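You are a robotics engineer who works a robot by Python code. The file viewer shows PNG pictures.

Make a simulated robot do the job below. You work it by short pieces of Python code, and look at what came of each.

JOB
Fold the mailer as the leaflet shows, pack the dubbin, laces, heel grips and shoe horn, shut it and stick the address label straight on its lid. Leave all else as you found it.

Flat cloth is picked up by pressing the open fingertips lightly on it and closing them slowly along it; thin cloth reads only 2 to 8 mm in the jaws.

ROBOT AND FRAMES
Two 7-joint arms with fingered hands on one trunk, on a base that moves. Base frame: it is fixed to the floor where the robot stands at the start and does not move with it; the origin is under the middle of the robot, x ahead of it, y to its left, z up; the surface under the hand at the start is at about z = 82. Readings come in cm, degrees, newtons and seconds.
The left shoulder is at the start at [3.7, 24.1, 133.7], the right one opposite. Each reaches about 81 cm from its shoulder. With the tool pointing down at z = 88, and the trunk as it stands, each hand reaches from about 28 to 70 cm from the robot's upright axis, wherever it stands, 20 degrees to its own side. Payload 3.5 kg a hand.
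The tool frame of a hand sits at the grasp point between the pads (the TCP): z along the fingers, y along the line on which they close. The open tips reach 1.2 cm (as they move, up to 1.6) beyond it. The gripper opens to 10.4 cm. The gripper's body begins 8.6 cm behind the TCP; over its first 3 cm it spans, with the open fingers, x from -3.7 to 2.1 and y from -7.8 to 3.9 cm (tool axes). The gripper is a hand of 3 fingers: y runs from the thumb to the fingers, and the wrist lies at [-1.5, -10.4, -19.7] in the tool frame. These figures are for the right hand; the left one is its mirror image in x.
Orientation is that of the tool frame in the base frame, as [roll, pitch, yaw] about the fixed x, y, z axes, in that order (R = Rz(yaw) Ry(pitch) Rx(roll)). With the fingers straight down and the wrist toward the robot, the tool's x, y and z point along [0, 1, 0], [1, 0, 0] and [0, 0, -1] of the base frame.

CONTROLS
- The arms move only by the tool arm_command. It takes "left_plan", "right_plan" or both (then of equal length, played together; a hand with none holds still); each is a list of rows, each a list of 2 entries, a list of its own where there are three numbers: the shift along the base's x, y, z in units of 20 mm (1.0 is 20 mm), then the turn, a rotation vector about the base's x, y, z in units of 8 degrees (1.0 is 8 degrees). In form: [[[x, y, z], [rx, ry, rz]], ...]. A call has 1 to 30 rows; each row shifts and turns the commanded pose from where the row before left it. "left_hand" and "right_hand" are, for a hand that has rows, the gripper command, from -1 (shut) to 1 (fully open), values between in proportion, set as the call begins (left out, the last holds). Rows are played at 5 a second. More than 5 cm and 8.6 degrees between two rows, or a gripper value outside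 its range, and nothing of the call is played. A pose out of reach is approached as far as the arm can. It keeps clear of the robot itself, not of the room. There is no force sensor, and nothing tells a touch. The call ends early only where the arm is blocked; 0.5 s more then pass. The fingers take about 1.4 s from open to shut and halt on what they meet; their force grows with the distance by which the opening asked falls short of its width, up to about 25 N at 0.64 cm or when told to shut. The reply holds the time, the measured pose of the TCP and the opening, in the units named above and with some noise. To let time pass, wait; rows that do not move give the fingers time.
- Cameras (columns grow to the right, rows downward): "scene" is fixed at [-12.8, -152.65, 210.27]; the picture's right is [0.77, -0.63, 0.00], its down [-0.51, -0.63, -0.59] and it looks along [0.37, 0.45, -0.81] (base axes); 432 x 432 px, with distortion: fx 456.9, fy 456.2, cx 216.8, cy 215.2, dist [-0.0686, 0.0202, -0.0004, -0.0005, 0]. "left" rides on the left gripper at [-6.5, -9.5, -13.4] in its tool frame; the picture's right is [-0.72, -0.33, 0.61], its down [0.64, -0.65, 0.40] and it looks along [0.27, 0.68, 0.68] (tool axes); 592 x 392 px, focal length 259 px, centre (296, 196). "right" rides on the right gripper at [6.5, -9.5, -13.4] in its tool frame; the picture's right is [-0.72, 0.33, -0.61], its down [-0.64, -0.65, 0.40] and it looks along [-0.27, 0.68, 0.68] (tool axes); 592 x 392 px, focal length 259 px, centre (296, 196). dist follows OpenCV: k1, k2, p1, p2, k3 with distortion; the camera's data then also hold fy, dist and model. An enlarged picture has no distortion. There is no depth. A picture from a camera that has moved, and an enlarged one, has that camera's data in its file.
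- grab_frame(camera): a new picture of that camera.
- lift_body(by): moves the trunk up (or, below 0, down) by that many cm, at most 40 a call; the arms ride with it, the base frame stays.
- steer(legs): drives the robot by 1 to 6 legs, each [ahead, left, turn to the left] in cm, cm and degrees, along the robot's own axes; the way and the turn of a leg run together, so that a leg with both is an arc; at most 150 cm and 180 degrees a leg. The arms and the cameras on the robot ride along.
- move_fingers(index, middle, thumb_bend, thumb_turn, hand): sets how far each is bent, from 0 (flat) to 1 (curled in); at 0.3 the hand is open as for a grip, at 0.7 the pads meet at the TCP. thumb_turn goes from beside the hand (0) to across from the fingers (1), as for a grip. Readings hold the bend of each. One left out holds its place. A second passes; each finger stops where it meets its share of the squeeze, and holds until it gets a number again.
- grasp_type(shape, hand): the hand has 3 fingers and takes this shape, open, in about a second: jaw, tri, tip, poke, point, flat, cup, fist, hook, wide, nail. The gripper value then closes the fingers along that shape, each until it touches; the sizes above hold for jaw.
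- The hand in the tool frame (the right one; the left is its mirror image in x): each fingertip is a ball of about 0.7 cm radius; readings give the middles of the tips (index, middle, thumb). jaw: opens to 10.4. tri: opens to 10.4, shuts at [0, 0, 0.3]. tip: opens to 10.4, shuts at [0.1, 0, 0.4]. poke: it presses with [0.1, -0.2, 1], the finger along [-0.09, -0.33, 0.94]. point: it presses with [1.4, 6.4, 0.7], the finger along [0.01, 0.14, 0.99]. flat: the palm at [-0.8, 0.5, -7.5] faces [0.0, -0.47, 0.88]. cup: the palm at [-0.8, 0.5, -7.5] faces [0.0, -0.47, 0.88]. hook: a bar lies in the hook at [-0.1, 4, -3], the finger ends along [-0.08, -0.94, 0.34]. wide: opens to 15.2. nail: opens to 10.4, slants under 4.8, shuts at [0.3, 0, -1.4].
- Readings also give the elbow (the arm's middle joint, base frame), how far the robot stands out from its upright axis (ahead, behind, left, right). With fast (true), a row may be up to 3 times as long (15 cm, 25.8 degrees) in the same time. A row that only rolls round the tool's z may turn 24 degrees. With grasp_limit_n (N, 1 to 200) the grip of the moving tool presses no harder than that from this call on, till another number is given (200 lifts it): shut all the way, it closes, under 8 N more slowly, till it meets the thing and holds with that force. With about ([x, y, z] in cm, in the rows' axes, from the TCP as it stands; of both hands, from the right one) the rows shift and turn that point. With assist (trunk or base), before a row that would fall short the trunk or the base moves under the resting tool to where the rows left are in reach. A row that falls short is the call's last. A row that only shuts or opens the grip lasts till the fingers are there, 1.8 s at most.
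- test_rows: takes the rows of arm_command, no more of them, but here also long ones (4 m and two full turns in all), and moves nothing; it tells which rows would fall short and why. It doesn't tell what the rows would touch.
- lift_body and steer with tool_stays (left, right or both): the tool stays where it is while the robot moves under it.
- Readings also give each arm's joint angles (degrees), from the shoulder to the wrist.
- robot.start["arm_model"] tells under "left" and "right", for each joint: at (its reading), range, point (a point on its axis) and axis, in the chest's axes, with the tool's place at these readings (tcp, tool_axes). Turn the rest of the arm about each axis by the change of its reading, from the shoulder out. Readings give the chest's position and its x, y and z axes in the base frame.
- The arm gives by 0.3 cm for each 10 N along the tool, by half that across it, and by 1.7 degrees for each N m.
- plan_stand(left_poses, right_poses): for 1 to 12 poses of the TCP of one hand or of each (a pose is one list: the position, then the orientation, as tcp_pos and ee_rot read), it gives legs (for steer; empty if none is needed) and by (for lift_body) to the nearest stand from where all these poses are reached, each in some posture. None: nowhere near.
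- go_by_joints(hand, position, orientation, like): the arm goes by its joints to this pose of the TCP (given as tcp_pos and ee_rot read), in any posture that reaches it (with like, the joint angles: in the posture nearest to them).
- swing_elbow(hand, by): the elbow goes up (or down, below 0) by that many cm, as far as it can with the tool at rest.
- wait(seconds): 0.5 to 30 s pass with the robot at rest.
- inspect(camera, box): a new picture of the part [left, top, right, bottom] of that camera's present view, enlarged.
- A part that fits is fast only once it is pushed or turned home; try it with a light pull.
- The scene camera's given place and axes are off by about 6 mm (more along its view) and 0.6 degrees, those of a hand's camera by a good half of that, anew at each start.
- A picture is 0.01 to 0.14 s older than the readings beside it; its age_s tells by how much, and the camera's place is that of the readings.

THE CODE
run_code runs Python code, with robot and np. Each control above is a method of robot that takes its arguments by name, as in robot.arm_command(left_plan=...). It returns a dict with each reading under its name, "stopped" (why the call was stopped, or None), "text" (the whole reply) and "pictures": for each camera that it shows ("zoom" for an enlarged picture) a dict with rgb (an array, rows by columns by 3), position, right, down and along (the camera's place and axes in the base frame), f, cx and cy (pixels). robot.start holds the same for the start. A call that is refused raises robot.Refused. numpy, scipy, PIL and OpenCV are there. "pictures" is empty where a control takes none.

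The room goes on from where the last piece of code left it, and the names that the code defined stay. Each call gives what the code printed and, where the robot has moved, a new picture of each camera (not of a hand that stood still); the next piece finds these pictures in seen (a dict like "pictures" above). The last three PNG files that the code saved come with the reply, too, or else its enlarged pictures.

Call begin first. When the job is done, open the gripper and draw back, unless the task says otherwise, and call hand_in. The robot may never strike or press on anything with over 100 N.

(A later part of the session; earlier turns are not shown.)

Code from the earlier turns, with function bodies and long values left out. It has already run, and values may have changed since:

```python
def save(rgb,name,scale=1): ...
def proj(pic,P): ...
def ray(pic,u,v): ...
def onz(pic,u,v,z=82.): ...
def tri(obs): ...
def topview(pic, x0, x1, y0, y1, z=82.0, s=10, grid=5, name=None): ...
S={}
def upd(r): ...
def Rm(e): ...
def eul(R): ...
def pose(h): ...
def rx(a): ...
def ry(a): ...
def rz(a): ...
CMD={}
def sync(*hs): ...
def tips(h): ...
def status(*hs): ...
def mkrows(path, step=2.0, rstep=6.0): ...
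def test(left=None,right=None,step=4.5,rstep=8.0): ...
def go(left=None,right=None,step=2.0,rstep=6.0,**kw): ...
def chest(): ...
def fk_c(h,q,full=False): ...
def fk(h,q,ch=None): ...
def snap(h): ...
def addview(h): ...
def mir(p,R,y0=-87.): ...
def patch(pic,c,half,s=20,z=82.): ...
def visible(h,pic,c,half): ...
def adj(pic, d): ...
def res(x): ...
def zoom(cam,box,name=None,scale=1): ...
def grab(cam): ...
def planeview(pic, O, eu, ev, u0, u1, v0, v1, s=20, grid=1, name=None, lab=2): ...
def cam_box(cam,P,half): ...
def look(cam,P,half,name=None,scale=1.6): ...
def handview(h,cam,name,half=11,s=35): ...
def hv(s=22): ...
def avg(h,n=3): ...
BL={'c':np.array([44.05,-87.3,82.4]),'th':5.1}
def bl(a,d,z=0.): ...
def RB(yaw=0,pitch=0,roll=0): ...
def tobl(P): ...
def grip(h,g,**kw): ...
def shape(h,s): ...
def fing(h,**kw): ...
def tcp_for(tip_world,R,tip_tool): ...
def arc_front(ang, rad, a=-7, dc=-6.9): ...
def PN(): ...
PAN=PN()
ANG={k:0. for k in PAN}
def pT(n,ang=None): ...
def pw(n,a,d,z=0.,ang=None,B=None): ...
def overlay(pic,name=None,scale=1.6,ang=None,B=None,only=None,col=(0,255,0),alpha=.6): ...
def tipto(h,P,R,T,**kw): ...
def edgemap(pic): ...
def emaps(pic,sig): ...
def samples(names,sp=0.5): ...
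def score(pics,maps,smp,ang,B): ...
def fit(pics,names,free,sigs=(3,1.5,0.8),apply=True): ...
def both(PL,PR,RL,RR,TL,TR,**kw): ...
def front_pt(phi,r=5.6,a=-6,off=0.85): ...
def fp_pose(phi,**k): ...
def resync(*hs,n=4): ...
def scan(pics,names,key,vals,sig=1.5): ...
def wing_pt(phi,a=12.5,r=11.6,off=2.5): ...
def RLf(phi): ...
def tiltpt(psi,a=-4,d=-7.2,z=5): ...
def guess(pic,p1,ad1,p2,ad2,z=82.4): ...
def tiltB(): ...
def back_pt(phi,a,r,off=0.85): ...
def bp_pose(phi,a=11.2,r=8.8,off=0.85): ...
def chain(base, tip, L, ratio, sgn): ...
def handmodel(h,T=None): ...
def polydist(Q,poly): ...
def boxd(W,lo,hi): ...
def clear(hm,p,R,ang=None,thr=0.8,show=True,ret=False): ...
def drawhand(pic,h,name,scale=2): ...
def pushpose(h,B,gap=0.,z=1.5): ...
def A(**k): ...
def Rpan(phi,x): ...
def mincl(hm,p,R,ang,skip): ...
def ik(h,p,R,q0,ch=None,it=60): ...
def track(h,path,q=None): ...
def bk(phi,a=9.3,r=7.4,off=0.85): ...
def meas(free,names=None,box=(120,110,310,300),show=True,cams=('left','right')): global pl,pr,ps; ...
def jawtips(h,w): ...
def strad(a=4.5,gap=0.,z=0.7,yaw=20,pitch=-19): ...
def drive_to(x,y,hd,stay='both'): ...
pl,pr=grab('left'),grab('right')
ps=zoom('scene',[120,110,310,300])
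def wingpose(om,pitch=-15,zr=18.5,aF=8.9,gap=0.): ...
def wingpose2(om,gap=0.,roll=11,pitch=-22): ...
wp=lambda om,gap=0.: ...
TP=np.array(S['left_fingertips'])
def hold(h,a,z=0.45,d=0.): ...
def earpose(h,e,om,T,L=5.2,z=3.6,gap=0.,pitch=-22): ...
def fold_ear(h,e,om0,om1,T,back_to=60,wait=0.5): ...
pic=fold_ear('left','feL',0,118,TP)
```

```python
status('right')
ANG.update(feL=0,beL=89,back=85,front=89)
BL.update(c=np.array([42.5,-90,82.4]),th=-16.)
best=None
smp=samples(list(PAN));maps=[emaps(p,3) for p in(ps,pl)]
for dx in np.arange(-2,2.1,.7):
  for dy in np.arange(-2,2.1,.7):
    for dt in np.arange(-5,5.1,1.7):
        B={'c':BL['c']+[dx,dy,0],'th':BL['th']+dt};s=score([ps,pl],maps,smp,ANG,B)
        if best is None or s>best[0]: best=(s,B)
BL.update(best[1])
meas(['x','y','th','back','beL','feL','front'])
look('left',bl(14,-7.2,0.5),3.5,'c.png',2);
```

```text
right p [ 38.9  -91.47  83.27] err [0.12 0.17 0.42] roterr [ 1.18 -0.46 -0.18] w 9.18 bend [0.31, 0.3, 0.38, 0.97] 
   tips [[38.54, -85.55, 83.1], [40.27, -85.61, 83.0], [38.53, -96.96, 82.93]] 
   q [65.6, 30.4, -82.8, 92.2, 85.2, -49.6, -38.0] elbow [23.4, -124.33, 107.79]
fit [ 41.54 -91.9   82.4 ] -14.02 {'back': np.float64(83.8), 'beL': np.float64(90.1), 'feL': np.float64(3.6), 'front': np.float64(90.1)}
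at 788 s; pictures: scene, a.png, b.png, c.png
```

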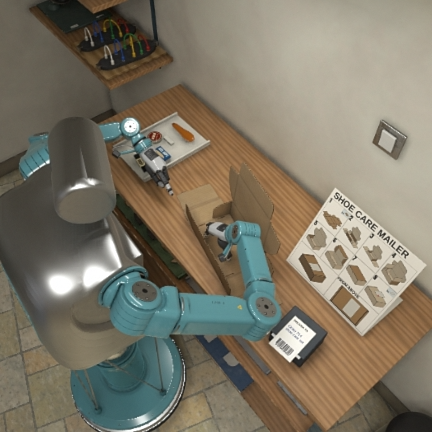

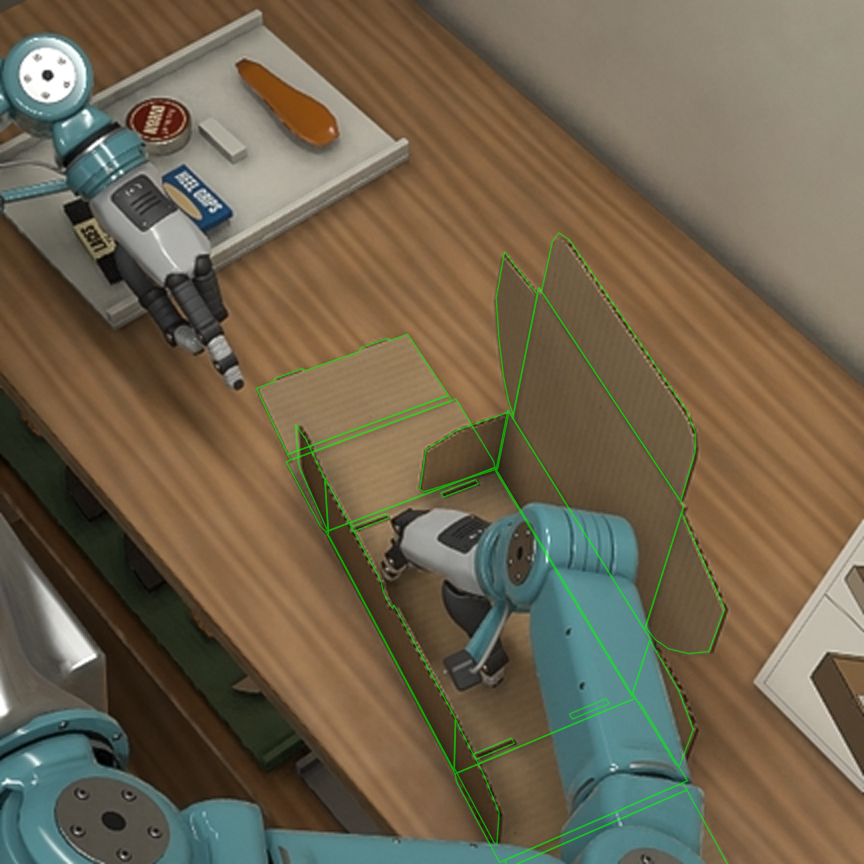

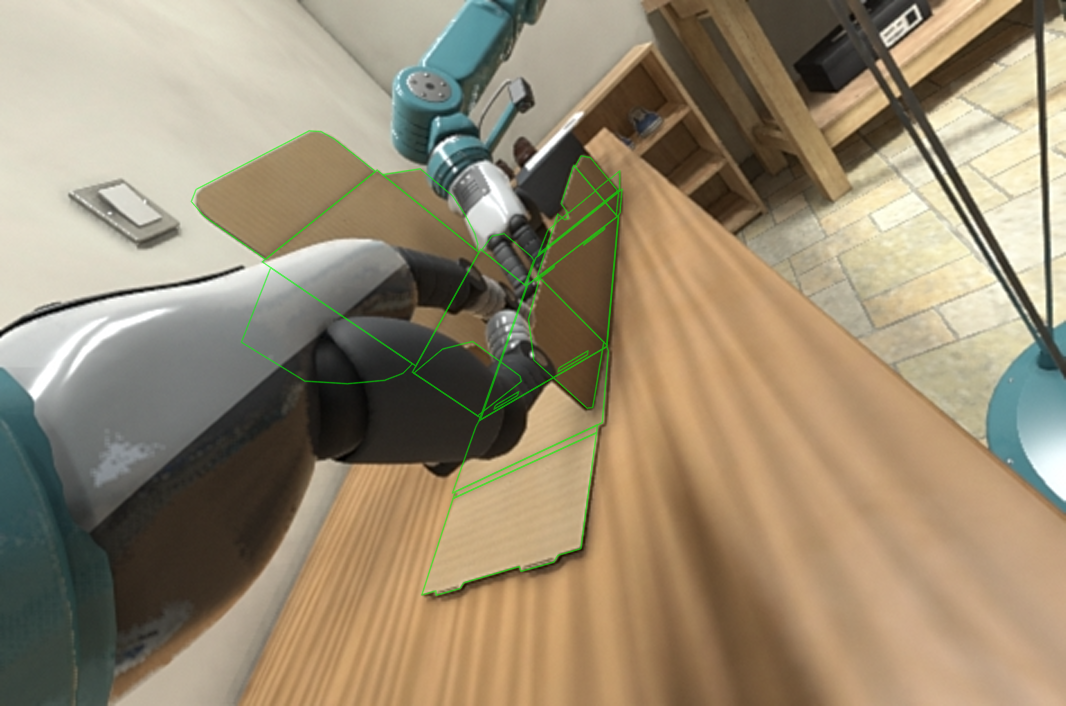

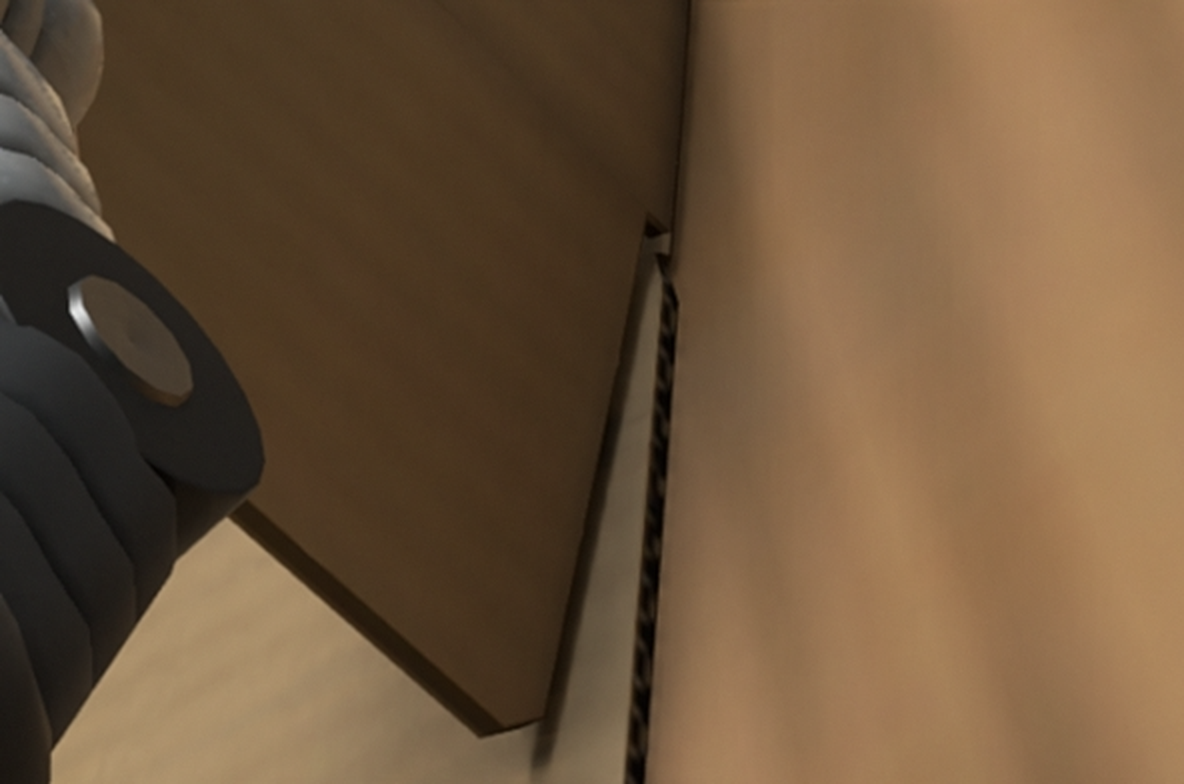

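```python
import inspect as _i
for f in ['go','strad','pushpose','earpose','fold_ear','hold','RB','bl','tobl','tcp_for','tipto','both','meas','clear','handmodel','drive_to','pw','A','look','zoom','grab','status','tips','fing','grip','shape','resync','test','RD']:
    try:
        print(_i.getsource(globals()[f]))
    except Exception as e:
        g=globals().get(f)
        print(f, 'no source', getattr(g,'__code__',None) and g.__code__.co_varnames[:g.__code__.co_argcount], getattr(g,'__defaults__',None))
status()
print(BL,ANG)
```

```text
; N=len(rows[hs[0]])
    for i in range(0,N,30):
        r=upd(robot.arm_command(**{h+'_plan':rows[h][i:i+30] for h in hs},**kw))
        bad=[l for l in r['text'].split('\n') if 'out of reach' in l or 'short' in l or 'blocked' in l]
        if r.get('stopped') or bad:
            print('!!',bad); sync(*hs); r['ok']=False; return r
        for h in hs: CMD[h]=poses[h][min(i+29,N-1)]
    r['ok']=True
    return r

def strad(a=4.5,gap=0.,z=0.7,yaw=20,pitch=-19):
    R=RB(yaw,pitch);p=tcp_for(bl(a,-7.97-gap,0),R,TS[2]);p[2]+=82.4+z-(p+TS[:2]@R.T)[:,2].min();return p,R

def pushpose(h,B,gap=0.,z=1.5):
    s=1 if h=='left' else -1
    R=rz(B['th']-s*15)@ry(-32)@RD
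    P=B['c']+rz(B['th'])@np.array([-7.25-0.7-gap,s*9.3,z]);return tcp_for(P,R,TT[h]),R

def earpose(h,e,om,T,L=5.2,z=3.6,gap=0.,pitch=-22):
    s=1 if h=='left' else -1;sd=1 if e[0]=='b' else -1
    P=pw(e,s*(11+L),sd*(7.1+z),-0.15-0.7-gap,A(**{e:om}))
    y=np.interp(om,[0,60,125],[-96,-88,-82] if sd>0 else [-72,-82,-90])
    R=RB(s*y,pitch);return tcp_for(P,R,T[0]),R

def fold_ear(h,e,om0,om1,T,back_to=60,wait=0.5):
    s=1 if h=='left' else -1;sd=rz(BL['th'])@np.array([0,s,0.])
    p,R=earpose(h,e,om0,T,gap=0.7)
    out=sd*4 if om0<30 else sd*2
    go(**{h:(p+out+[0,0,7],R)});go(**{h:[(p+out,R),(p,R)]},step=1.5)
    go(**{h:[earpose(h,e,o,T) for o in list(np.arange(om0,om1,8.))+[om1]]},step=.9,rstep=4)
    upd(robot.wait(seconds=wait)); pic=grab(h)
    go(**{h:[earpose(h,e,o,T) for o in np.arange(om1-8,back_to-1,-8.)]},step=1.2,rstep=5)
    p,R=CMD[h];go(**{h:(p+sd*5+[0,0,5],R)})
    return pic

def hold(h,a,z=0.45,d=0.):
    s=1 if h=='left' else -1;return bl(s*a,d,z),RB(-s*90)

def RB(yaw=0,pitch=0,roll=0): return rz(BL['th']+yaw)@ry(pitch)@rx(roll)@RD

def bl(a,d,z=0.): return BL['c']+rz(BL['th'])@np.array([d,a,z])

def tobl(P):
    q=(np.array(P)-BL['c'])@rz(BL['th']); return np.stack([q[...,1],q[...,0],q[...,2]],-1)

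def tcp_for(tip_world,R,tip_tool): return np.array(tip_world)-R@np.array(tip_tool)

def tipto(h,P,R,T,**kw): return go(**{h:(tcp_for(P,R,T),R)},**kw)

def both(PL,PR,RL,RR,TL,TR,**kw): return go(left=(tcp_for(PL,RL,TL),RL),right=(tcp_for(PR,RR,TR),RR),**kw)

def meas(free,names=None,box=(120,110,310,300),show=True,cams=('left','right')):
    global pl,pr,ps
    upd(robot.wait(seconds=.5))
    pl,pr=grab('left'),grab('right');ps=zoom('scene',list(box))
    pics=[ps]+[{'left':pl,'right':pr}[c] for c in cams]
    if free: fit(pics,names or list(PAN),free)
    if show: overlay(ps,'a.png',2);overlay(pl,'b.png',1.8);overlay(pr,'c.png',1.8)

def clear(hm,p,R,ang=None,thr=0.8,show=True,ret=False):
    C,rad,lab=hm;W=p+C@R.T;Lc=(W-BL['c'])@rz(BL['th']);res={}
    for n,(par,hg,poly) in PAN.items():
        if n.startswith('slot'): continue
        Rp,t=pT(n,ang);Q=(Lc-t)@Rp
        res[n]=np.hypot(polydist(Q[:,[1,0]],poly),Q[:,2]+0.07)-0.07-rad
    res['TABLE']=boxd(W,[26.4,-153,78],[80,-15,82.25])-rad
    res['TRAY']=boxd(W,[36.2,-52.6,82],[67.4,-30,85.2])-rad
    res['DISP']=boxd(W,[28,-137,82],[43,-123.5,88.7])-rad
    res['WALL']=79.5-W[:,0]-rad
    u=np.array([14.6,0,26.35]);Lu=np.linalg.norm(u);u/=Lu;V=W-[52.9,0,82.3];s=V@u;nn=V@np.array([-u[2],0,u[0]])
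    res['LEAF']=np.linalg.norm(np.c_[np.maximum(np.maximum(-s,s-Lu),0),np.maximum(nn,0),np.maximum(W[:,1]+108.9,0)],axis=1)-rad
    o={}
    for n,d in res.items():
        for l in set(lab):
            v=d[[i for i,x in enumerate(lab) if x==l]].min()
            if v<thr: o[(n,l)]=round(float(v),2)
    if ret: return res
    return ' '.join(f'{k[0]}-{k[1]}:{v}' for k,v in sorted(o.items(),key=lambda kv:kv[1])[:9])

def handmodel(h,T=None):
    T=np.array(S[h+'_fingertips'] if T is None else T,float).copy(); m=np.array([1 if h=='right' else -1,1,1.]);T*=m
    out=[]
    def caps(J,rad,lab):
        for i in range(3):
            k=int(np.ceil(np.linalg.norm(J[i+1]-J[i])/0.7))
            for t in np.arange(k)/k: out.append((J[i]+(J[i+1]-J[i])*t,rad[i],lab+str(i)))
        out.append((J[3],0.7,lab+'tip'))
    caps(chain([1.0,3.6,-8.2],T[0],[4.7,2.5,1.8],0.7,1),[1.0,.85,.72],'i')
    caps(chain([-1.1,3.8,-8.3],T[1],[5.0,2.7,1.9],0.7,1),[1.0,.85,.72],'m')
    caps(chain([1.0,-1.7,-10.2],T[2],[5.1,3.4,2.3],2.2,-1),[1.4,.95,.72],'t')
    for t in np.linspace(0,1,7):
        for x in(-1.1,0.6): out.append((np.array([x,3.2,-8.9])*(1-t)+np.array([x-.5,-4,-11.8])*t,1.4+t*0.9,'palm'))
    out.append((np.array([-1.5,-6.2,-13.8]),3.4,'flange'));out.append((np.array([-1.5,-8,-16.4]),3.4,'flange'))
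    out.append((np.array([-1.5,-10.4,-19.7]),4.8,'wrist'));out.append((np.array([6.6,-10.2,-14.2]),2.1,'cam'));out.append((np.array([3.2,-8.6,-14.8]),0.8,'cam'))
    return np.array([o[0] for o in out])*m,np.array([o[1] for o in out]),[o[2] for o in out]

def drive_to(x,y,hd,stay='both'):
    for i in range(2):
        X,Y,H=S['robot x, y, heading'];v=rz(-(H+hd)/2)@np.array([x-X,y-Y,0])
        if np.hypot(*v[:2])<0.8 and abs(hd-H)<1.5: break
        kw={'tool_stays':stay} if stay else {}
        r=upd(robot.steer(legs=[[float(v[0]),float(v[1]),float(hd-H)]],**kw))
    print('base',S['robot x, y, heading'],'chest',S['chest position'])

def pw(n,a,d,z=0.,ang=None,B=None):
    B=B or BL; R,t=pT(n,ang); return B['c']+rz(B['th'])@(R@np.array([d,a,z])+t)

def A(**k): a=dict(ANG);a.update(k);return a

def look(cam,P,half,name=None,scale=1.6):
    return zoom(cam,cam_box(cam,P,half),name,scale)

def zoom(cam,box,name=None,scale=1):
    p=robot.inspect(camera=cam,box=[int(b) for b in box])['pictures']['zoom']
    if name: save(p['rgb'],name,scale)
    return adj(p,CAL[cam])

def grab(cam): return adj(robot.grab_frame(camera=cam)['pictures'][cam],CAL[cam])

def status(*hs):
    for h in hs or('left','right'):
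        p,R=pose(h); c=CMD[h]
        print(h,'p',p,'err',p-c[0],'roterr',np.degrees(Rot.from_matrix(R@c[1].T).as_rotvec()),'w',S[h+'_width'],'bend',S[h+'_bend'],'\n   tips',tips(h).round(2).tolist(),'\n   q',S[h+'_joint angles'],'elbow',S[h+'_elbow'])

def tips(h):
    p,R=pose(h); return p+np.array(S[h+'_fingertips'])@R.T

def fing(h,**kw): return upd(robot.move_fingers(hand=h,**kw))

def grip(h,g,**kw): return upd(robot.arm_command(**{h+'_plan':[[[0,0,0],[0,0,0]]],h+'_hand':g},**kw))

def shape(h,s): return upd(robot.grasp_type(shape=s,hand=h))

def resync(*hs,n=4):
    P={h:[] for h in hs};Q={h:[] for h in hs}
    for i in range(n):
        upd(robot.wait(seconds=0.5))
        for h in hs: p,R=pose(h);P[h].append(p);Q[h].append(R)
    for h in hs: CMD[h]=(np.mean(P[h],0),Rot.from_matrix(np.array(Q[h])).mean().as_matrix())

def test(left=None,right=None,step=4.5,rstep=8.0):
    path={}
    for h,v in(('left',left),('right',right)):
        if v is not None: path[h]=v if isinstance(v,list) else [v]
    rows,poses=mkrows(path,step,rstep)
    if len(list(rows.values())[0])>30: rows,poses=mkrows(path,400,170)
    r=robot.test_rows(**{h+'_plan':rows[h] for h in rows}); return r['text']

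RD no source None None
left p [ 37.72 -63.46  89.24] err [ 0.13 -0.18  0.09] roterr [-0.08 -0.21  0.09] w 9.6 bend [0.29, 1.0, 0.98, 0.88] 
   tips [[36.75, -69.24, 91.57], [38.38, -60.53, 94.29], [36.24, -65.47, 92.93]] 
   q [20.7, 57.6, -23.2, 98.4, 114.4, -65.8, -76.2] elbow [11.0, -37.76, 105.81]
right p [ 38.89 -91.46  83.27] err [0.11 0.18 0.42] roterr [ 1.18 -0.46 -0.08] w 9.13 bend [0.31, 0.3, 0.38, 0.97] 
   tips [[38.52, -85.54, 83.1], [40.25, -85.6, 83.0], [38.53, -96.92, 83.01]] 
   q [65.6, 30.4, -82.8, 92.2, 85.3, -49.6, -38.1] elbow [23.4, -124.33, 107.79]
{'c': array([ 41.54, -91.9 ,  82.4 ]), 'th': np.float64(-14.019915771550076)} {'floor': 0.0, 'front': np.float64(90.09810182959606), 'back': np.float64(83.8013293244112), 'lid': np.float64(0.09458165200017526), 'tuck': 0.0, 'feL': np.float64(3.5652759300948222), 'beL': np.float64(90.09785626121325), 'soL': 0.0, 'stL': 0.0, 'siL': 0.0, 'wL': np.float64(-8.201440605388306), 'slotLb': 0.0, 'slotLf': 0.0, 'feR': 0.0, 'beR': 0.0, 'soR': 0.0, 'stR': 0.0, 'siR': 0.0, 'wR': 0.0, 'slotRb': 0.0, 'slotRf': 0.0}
at 788 s; pictures: none, as the robot has not moved
```

```python
p,R=CMD['right']
go(right=(p+[0.8,0,3],R),step=1)
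p,R=CMD['right']
go(right=(p+[0,0,9],R))
meas(['x','y','th','front','back','feL','beL']) if False else None
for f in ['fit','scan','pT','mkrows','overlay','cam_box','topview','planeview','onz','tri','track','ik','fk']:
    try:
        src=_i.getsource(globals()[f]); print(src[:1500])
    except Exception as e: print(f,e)
print({k:(v[0],v[1]) for k,v in PAN.items()})
```

```text
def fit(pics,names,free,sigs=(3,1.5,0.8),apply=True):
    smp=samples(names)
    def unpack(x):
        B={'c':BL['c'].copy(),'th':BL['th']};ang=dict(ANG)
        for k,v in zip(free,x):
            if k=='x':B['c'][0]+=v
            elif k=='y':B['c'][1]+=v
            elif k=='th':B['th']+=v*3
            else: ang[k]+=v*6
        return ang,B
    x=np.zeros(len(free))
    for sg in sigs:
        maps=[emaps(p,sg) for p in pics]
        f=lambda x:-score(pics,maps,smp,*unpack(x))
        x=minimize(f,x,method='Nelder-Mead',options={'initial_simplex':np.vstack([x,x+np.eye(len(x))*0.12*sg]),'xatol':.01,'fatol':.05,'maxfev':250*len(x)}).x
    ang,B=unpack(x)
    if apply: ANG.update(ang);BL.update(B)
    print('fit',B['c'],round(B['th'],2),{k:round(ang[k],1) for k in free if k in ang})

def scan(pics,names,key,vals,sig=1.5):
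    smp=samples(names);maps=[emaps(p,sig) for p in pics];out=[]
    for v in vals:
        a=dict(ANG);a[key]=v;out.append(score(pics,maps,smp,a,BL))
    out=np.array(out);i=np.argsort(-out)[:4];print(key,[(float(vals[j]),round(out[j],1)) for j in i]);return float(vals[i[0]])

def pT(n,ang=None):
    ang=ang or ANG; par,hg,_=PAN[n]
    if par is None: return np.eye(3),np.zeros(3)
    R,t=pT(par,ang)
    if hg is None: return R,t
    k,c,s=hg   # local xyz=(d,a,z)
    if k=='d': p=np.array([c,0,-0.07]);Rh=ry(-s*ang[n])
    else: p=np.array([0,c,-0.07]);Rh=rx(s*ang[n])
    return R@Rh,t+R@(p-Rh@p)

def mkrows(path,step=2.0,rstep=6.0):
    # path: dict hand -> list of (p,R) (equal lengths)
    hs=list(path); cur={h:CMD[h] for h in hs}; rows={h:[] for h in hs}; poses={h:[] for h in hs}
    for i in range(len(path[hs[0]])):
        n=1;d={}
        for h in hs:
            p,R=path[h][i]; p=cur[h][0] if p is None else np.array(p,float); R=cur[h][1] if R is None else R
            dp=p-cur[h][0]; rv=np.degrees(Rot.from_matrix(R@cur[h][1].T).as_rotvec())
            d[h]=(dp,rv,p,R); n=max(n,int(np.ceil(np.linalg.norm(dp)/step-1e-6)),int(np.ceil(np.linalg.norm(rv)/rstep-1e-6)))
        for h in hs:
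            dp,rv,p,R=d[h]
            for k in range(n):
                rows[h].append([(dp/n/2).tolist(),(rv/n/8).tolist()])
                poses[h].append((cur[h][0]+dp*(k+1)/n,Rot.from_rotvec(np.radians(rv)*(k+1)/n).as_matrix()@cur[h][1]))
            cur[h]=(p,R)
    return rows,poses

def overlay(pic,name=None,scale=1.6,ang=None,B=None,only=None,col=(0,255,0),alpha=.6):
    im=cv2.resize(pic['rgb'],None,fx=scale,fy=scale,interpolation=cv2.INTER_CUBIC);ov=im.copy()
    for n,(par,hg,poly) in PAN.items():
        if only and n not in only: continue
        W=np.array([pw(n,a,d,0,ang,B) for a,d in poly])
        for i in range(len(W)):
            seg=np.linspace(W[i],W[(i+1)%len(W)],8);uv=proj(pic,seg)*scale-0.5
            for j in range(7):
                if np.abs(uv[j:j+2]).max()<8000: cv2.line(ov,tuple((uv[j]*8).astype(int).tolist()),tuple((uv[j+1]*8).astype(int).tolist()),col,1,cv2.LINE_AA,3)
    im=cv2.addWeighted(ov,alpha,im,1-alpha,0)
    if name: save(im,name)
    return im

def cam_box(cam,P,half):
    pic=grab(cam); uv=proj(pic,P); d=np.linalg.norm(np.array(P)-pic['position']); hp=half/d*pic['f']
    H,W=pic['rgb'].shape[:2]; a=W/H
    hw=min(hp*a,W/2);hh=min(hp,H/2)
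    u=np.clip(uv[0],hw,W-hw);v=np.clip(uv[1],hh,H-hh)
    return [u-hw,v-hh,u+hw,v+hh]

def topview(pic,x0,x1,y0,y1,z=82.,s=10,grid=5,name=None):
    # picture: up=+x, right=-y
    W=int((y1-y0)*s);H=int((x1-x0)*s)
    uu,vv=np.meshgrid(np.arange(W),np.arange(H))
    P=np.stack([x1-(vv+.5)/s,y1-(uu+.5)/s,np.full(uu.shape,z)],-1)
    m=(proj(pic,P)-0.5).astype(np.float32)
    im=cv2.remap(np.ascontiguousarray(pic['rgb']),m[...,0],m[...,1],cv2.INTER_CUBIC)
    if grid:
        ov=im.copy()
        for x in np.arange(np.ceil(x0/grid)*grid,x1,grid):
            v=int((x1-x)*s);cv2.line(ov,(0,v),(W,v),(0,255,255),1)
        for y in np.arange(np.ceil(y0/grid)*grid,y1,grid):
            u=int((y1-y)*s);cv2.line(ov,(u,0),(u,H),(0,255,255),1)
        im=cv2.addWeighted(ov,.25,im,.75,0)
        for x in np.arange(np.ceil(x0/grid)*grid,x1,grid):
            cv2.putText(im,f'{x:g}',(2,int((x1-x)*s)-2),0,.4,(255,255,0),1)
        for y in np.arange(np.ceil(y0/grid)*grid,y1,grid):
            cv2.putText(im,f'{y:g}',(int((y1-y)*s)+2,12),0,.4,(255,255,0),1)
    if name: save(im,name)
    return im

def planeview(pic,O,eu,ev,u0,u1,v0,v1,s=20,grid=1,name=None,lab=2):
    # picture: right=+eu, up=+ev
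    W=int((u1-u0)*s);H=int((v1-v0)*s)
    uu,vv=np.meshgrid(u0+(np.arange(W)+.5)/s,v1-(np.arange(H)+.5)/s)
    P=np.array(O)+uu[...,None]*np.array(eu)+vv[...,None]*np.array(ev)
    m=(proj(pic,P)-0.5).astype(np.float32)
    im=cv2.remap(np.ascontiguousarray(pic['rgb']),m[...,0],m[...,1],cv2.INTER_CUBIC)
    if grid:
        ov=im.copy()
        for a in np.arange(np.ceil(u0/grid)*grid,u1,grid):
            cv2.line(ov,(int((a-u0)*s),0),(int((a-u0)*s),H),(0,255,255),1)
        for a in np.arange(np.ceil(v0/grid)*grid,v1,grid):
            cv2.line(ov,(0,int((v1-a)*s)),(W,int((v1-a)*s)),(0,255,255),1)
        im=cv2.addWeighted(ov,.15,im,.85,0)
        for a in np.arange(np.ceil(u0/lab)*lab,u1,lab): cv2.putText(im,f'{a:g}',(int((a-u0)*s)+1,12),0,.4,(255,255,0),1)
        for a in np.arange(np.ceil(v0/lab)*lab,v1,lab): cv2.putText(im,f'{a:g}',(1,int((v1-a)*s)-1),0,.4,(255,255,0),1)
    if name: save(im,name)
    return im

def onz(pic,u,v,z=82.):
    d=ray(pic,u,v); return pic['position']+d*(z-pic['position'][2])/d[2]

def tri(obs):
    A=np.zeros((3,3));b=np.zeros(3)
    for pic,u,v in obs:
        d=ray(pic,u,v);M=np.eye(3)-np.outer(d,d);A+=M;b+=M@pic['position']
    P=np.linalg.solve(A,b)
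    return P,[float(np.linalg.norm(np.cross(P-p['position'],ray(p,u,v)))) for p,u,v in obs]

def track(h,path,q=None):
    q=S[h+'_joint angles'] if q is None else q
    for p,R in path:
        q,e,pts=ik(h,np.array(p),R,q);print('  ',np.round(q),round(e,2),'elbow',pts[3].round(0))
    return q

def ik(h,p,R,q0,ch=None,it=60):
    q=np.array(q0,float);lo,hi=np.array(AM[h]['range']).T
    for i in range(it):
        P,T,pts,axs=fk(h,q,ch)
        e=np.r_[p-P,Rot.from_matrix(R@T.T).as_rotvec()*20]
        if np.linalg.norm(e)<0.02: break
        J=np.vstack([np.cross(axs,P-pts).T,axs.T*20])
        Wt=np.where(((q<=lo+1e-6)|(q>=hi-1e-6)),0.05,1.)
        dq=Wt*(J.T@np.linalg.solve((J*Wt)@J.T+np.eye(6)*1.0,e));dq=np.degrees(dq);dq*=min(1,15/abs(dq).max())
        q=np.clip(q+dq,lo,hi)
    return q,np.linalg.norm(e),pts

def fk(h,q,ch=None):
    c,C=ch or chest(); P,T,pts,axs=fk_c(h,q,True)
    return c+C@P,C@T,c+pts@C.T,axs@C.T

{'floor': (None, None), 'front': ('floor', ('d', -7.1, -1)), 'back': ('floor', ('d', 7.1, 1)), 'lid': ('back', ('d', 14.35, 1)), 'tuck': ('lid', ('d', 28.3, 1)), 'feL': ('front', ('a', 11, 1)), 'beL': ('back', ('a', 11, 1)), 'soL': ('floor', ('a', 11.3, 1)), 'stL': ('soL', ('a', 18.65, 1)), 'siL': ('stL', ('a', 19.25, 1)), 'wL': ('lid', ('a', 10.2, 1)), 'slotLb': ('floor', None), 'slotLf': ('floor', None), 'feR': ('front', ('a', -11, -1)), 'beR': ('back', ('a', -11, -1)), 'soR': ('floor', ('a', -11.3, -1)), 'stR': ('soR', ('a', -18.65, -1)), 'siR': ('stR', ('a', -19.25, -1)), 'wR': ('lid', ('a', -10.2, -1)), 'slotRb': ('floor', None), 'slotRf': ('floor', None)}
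at 793 s; pictures: scene, right
```

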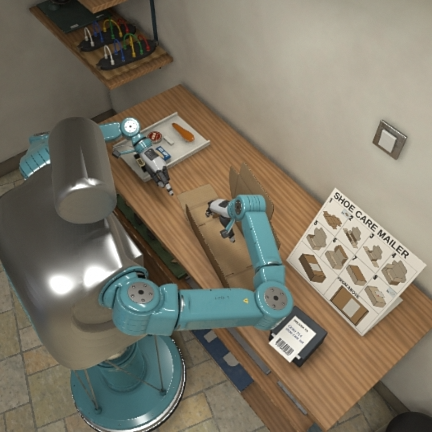

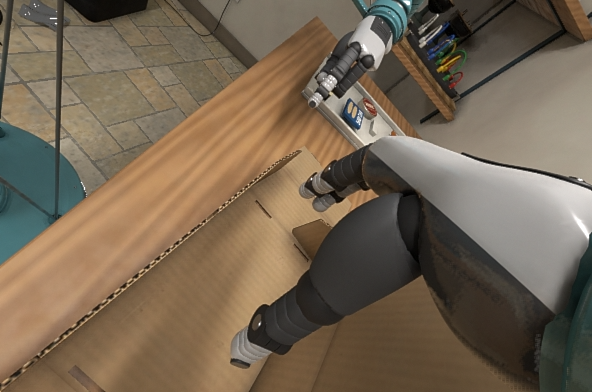

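```python
print({k:v[2] for k,v in PAN.items()})
meas(['x','y','th','front','back','feL','beL'])
status()
```

```text
{'floor': [(11.3, 7.1), (-11.3, 7.1), (-11.3, -7.1), (11.3, -7.1)], 'front': [(11, -7.1), (11, -14.4), (1.1, -14.4), (0.8, -13.6), (0, -13.3), (-0.8, -13.6), (-1.1, -14.4), (-11, -14.4), (-11, -7.1)], 'back': [(11, 7.1), (11, 14.35), (-11, 14.35), (-11, 7.1)], 'lid': [(10.2, 14.35), (10.2, 28.3), (-10.2, 28.3), (-10.2, 14.35)], 'tuck': [(9.8, 28.3), (9.7, 33.2), (9.2, 34.5), (7.9, 35.1), (-7.9, 35.1), (-9.2, 34.5), (-9.7, 33.2), (-9.8, 28.3)], 'feL': [(11, -7.45), (17.3, -7.45), (17.7, -7.9), (17.7, -12.65), (15.2, -13.9), (11, -14.2)], 'beL': [(11, 7.45), (17.3, 7.45), (17.7, 7.9), (17.7, 12.65), (15.2, 13.9), (11, 14.2)], 'soL': [(11.3, 7.1), (11.9, 7.28), (18.65, 7.28), (18.65, -7.28), (11.9, -7.28), (11.3, -7.1)], 'stL': [(18.65, 6.9), (19.25, 6.9), (19.25, -6.9), (18.65, -6.9)], 'siL': [(19.25, 6.9), (26.35, 6.6), (26.35, 5.1), (26.65, 4.9), (26.65, 2.55), (26.35, 2.35), (26.35, -2.35), (26.65, -2.55), (26.65, -4.9), (26.35, -5.1), (26.35, -6.6), (19.25, -6.9)], 'wL': [(10.2, 14.7), (11.5, 14.95), (13, 15.9), (15, 18.1), (16.6, 20.6), (16.6, 25.4), (10.2, 27.6)], 'slotLb': [(10.45, 2.3), (10.9, 2.3), (10.9, 5.25), (10.45, 5.25)], 'slotLf': [(10.45, -2.3), (10.9, -2.3), (10.9, -5.25), (10.45, -5.25)], 'feR': [(-11, -7.45), (-17.3, -7.45), (-17.7, -7.9), (-17.7, -12.65), (-15.2, -13.9), (-11, -14.2)], 'beR': [(-11, 7.45), (-17.3, 7.45), (-17.7, 7.9), (-17.7, 12.65), (-15.2, 13.9), (-11, 14.2)], 'soR': [(-11.3, 7.1), (-11.9, 7.28), (-18.65, 7.28), (-18.65, -7.28), (-11.9, -7.28), (-11.3, -7.1)], 'stR': [(-18.65, 6.9), (-19.25, 6.9), (-19.25, -6.9), (-18.65, -6.9)], 'siR': [(-19.25, 6.9), (-26.35, 6.6), (-26.35, 5.1), (-26.65, 4.9), (-26.65, 2.55), (-26.35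, 2.35), (-26.35, -2.35), (-26.65, -2.55), (-26.65, -4.9), (-26.35, -5.1), (-26.35, -6.6), (-19.25, -6.9)], 'wR': [(-10.2, 14.7), (-11.5, 14.95), (-13, 15.9), (-15, 18.1), (-16.6, 20.6), (-16.6, 25.4), (-10.2, 27.6)], 'slotRb': [(-10.45, 2.3), (-10.9, 2.3), (-10.9, 5.25), (-10.45, 5.25)], 'slotRf': [(-10.45, -2.3), (-10.9, -2.3), (-10.9, -5.25), (-10.45, -5.25)]}
fit [ 41.5  -91.94  82.4 ] -13.78 {'front': np.float64(90.8), 'back': np.float64(83.8), 'feL': np.float64(6.9), 'beL': np.float64(89.8)}
left p [ 37.76 -63.47  89.22] err [ 0.17 -0.19  0.07] roterr [ 0.1   0.01 -0.01] w 9.6 bend [0.29, 1.0, 0.98, 0.88] 
   tips [[36.79, -69.26, 91.53], [38.45, -60.56, 94.28], [36.29, -65.49, 92.91]] 
   q [20.7, 57.6, -23.2, 98.5, 114.4, -65.8, -76.1] elbow [11.0, -37.76, 105.81]
right p [ 39.63 -91.65  94.7 ] err [ 0.05 -0.01 -0.15] roterr [-0.1   0.   -0.08] w 10.16 bend [0.31, 0.3, 0.3, 0.97] 
   tips [[39.26, -85.74, 94.4], [40.99, -85.8, 94.29], [39.37, -97.55, 94.51]] 
   q [77.4, 32.6, -78.2, 100.6, 90.8, -60.7, -28.4] elbow [25.43, -125.6, 113.39]
at 794 s; pictures: scene, a.png, b.png, c.png
```

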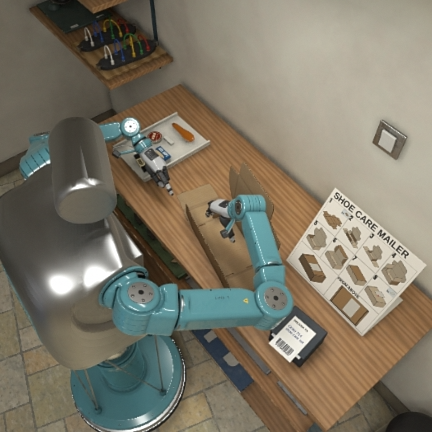

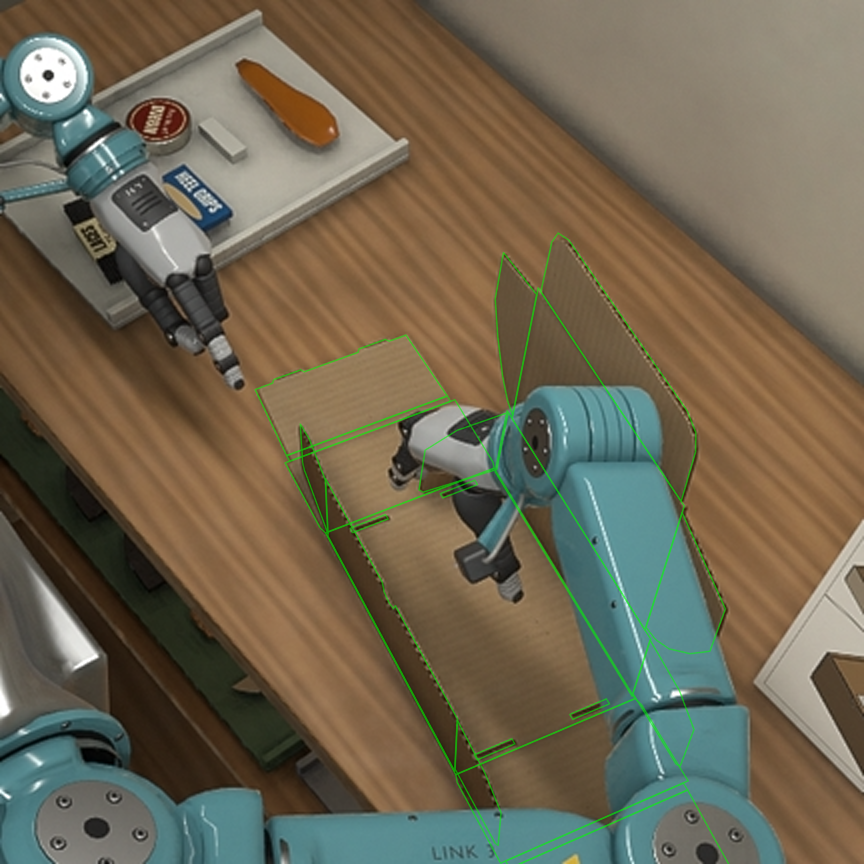

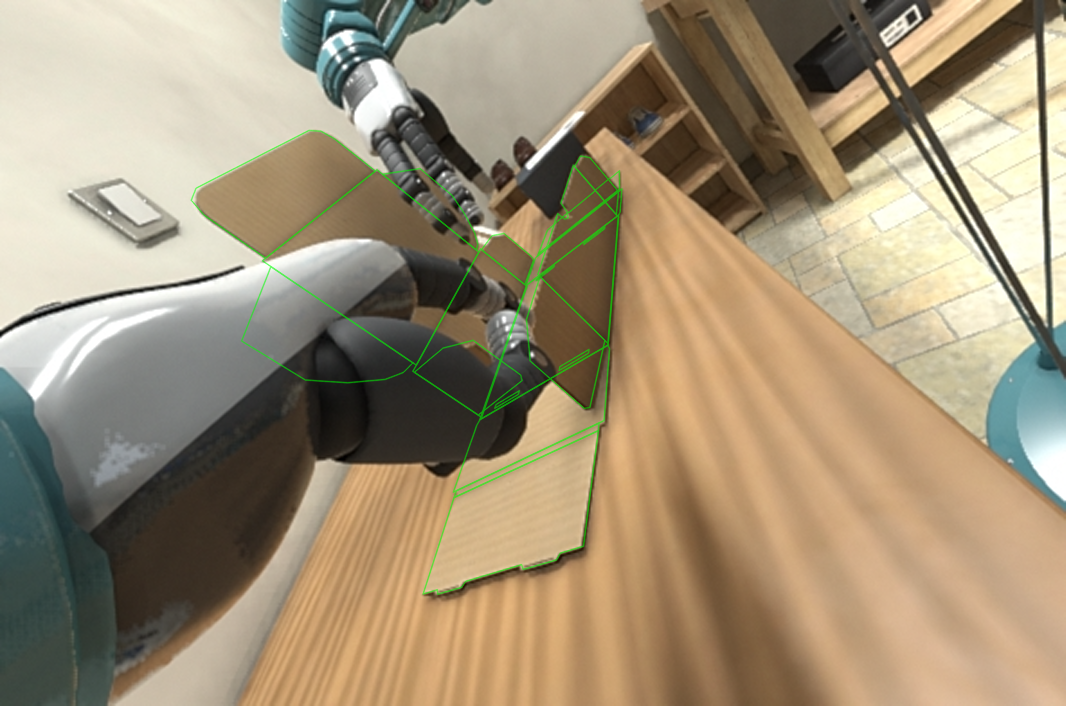

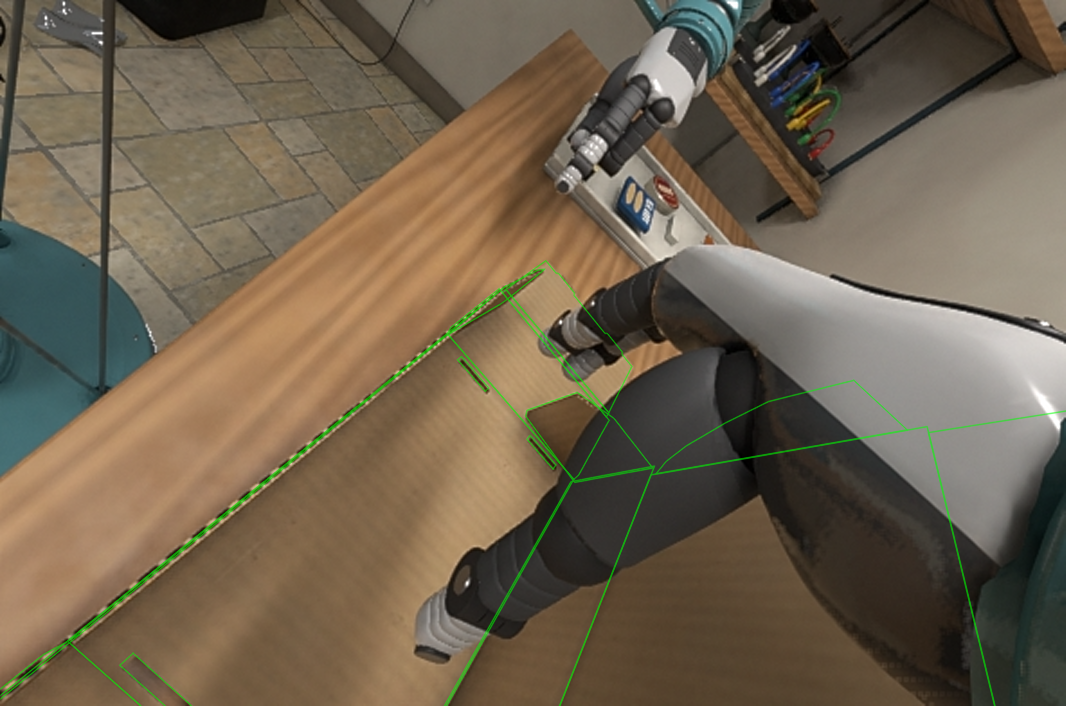

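```python
p,R=CMD['left'];go(left=(p+[0,3,6],R))
p,R=CMD['right']
go(right=(p+[-3,0,4],R))
R=RB(0,-5);P=bl(3.5,-7.2,5.2)
print(test(right=[(P+[0,0,8],RB(45,-5)),(P+[0,0,8],R),(P,R)]))
go(right=[(P+[0,0,9],RB(45,-5)),(P+[0,0,8],R)],right_hand=-0.2,step=3,rstep=8)
status('right')
hm=handmodel('right');print(clear(hm,P,R))
```

```text
every row is in reach
right fingertips at the last pose, as now bent (base frame): [[41.2, -87.6, 87.7], [40.8, -89.3, 87.6], [29.7, -85.4, 86.7]]
right p [ 35.36 -86.93  95.46] err [ 0.02 -0.1  -0.14] roterr [-0.1   0.02  0.08] w 4.08 bend [0.54, 0.54, 0.54, 1.0] 
   tips [[38.25, -87.0, 95.33], [37.73, -88.62, 95.28], [32.63, -86.22, 94.9]] 
   q [78.7, 6.9, -91.0, 118.7, 33.8, -115.3, 110.9] elbow [29.14, -112.69, 112.11]
at 799 s; pictures: scene, right, left
```

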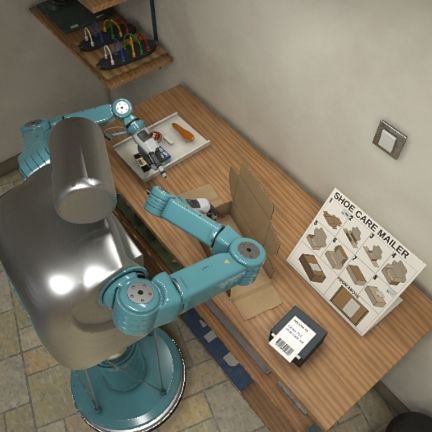

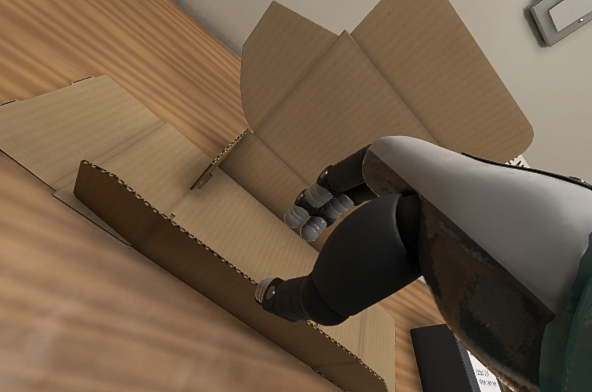

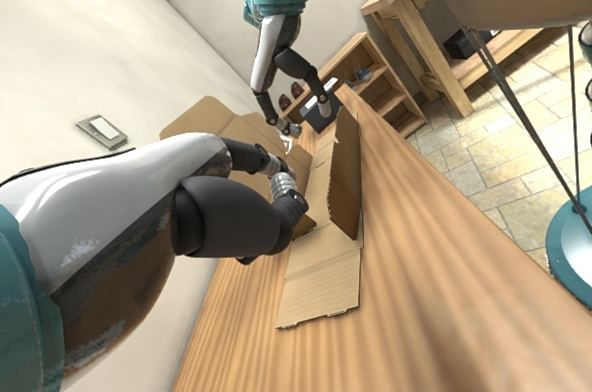

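```python
R=RB(0,-12);P=bl(3.5,-7.2,5.2)
print(clear(hm,P,R))
go(right=[(P+[0,0,4],R),(P,R)],step=1.5)
grip('right',-1);upd(robot.wait(seconds=1.5))
status('right')
meas(['x','y','th','front'])
```

```text
right p [ 35.47 -86.74  87.5 ] err [ 0.13  0.09 -0.1 ] roterr [-0.22 -0.05 -0.12] w 0.01 bend [0.7, 0.71, 0.69, 1.0] 
   tips [[35.97, -86.19, 87.15], [35.65, -87.95, 87.31], [34.78, -86.57, 87.2]] 
   q [75.7, 3.9, -107.5, 112.4, 21.9, -109.4, 120.2] elbow [28.08, -111.25, 109.88]
fit [ 41.58 -91.98  82.4 ] -13.97 {'front': np.float64(86.6)}
at 805 s; pictures: scene, right, a.png, b.png, c.png
```

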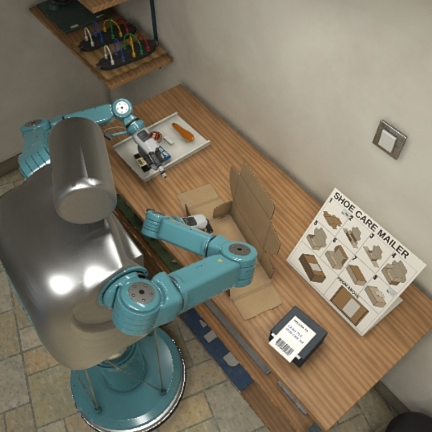

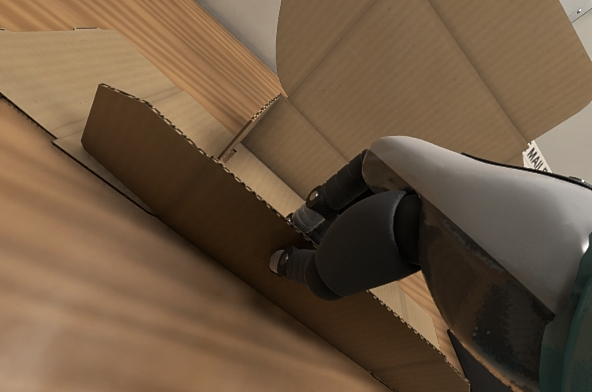

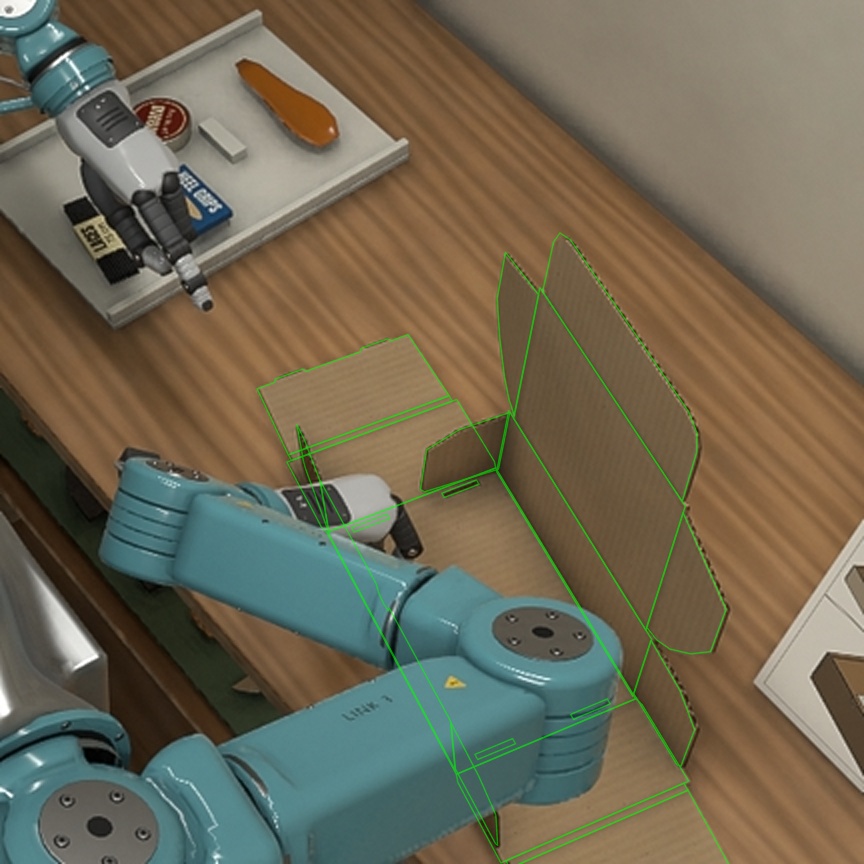

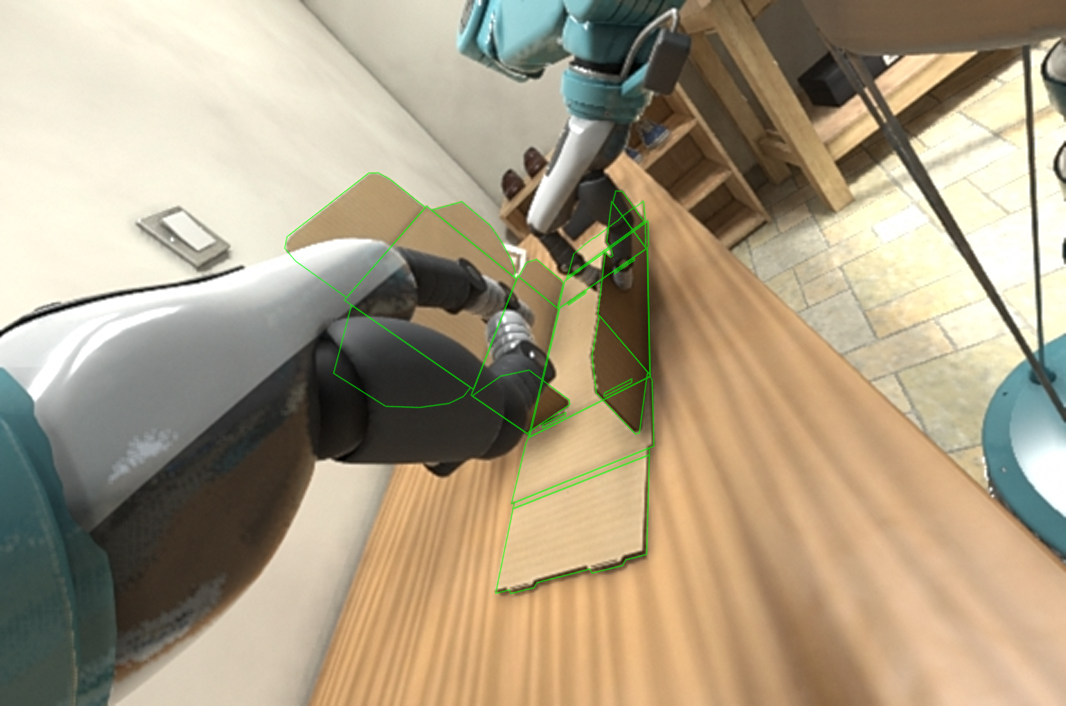

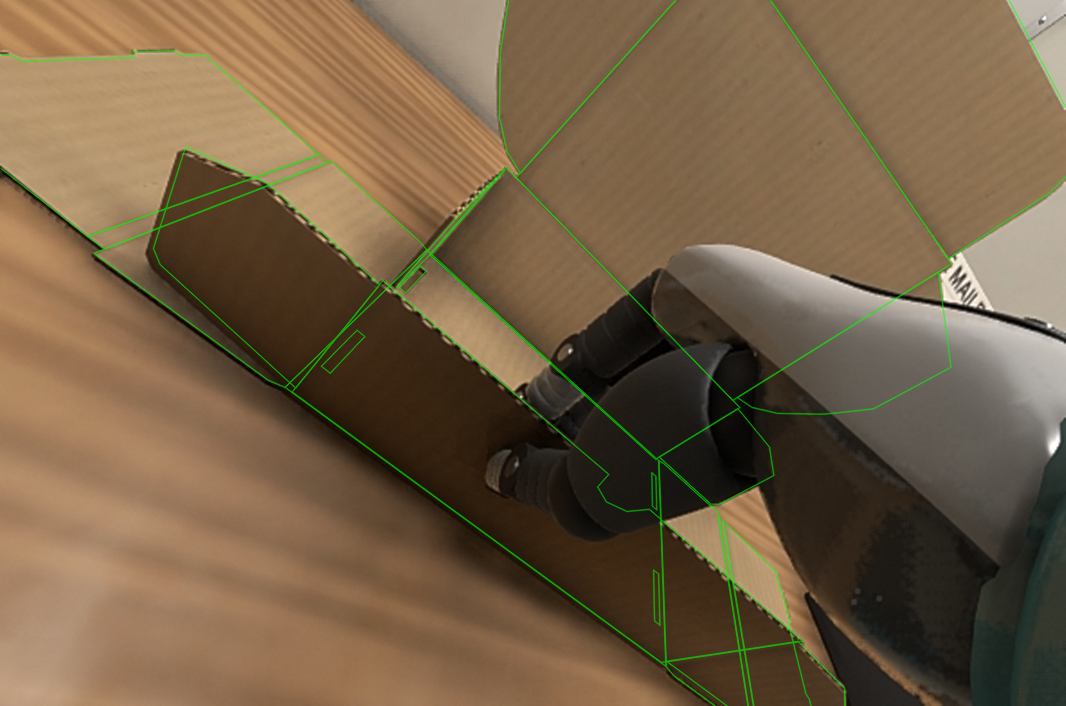

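```python
def carry(h,c,th,dz=0.,n=6,**kw):
    p,R=CMD[h];c0=BL['c'].copy();t0=BL['th'];c=np.array([c[0],c[1],c0[2]]);path=[]
    for t in np.linspace(0,1,n+1)[1:]:
        Q=rz((th-t0)*t);path.append((c0+(c-c0)*t+Q@(p-c0)+[0,0,dz if t<1 else 0],Q@R))
    r=go(**{h:path},step=1.,rstep=2.5,**kw);BL['c']=c;BL['th']=th;return r
carry('right',(40.5,-85.5),0.,dz=0.1)
meas(['x','y','th','front','back'])
status('right')
```

```text
fit [ 40.41 -85.64  82.4 ] -0.63 {'front': np.float64(85.8), 'back': np.float64(84.0)}
right p [ 33.37 -81.93  87.46] err [ 0.17  0.08 -0.14] roterr [0.1  0.1  0.12] w 0.01 bend [0.7, 0.71, 0.69, 1.0] 
   tips [[33.72, -81.28, 87.12], [33.84, -83.06, 87.26], [32.66, -81.93, 87.17]] 
   q [76.8, -0.3, -110.5, 112.9, 19.4, -102.3, 114.9] elbow [28.61, -109.14, 110.79]
at 807 s; pictures: scene, right, a.png, b.png, c.png
```

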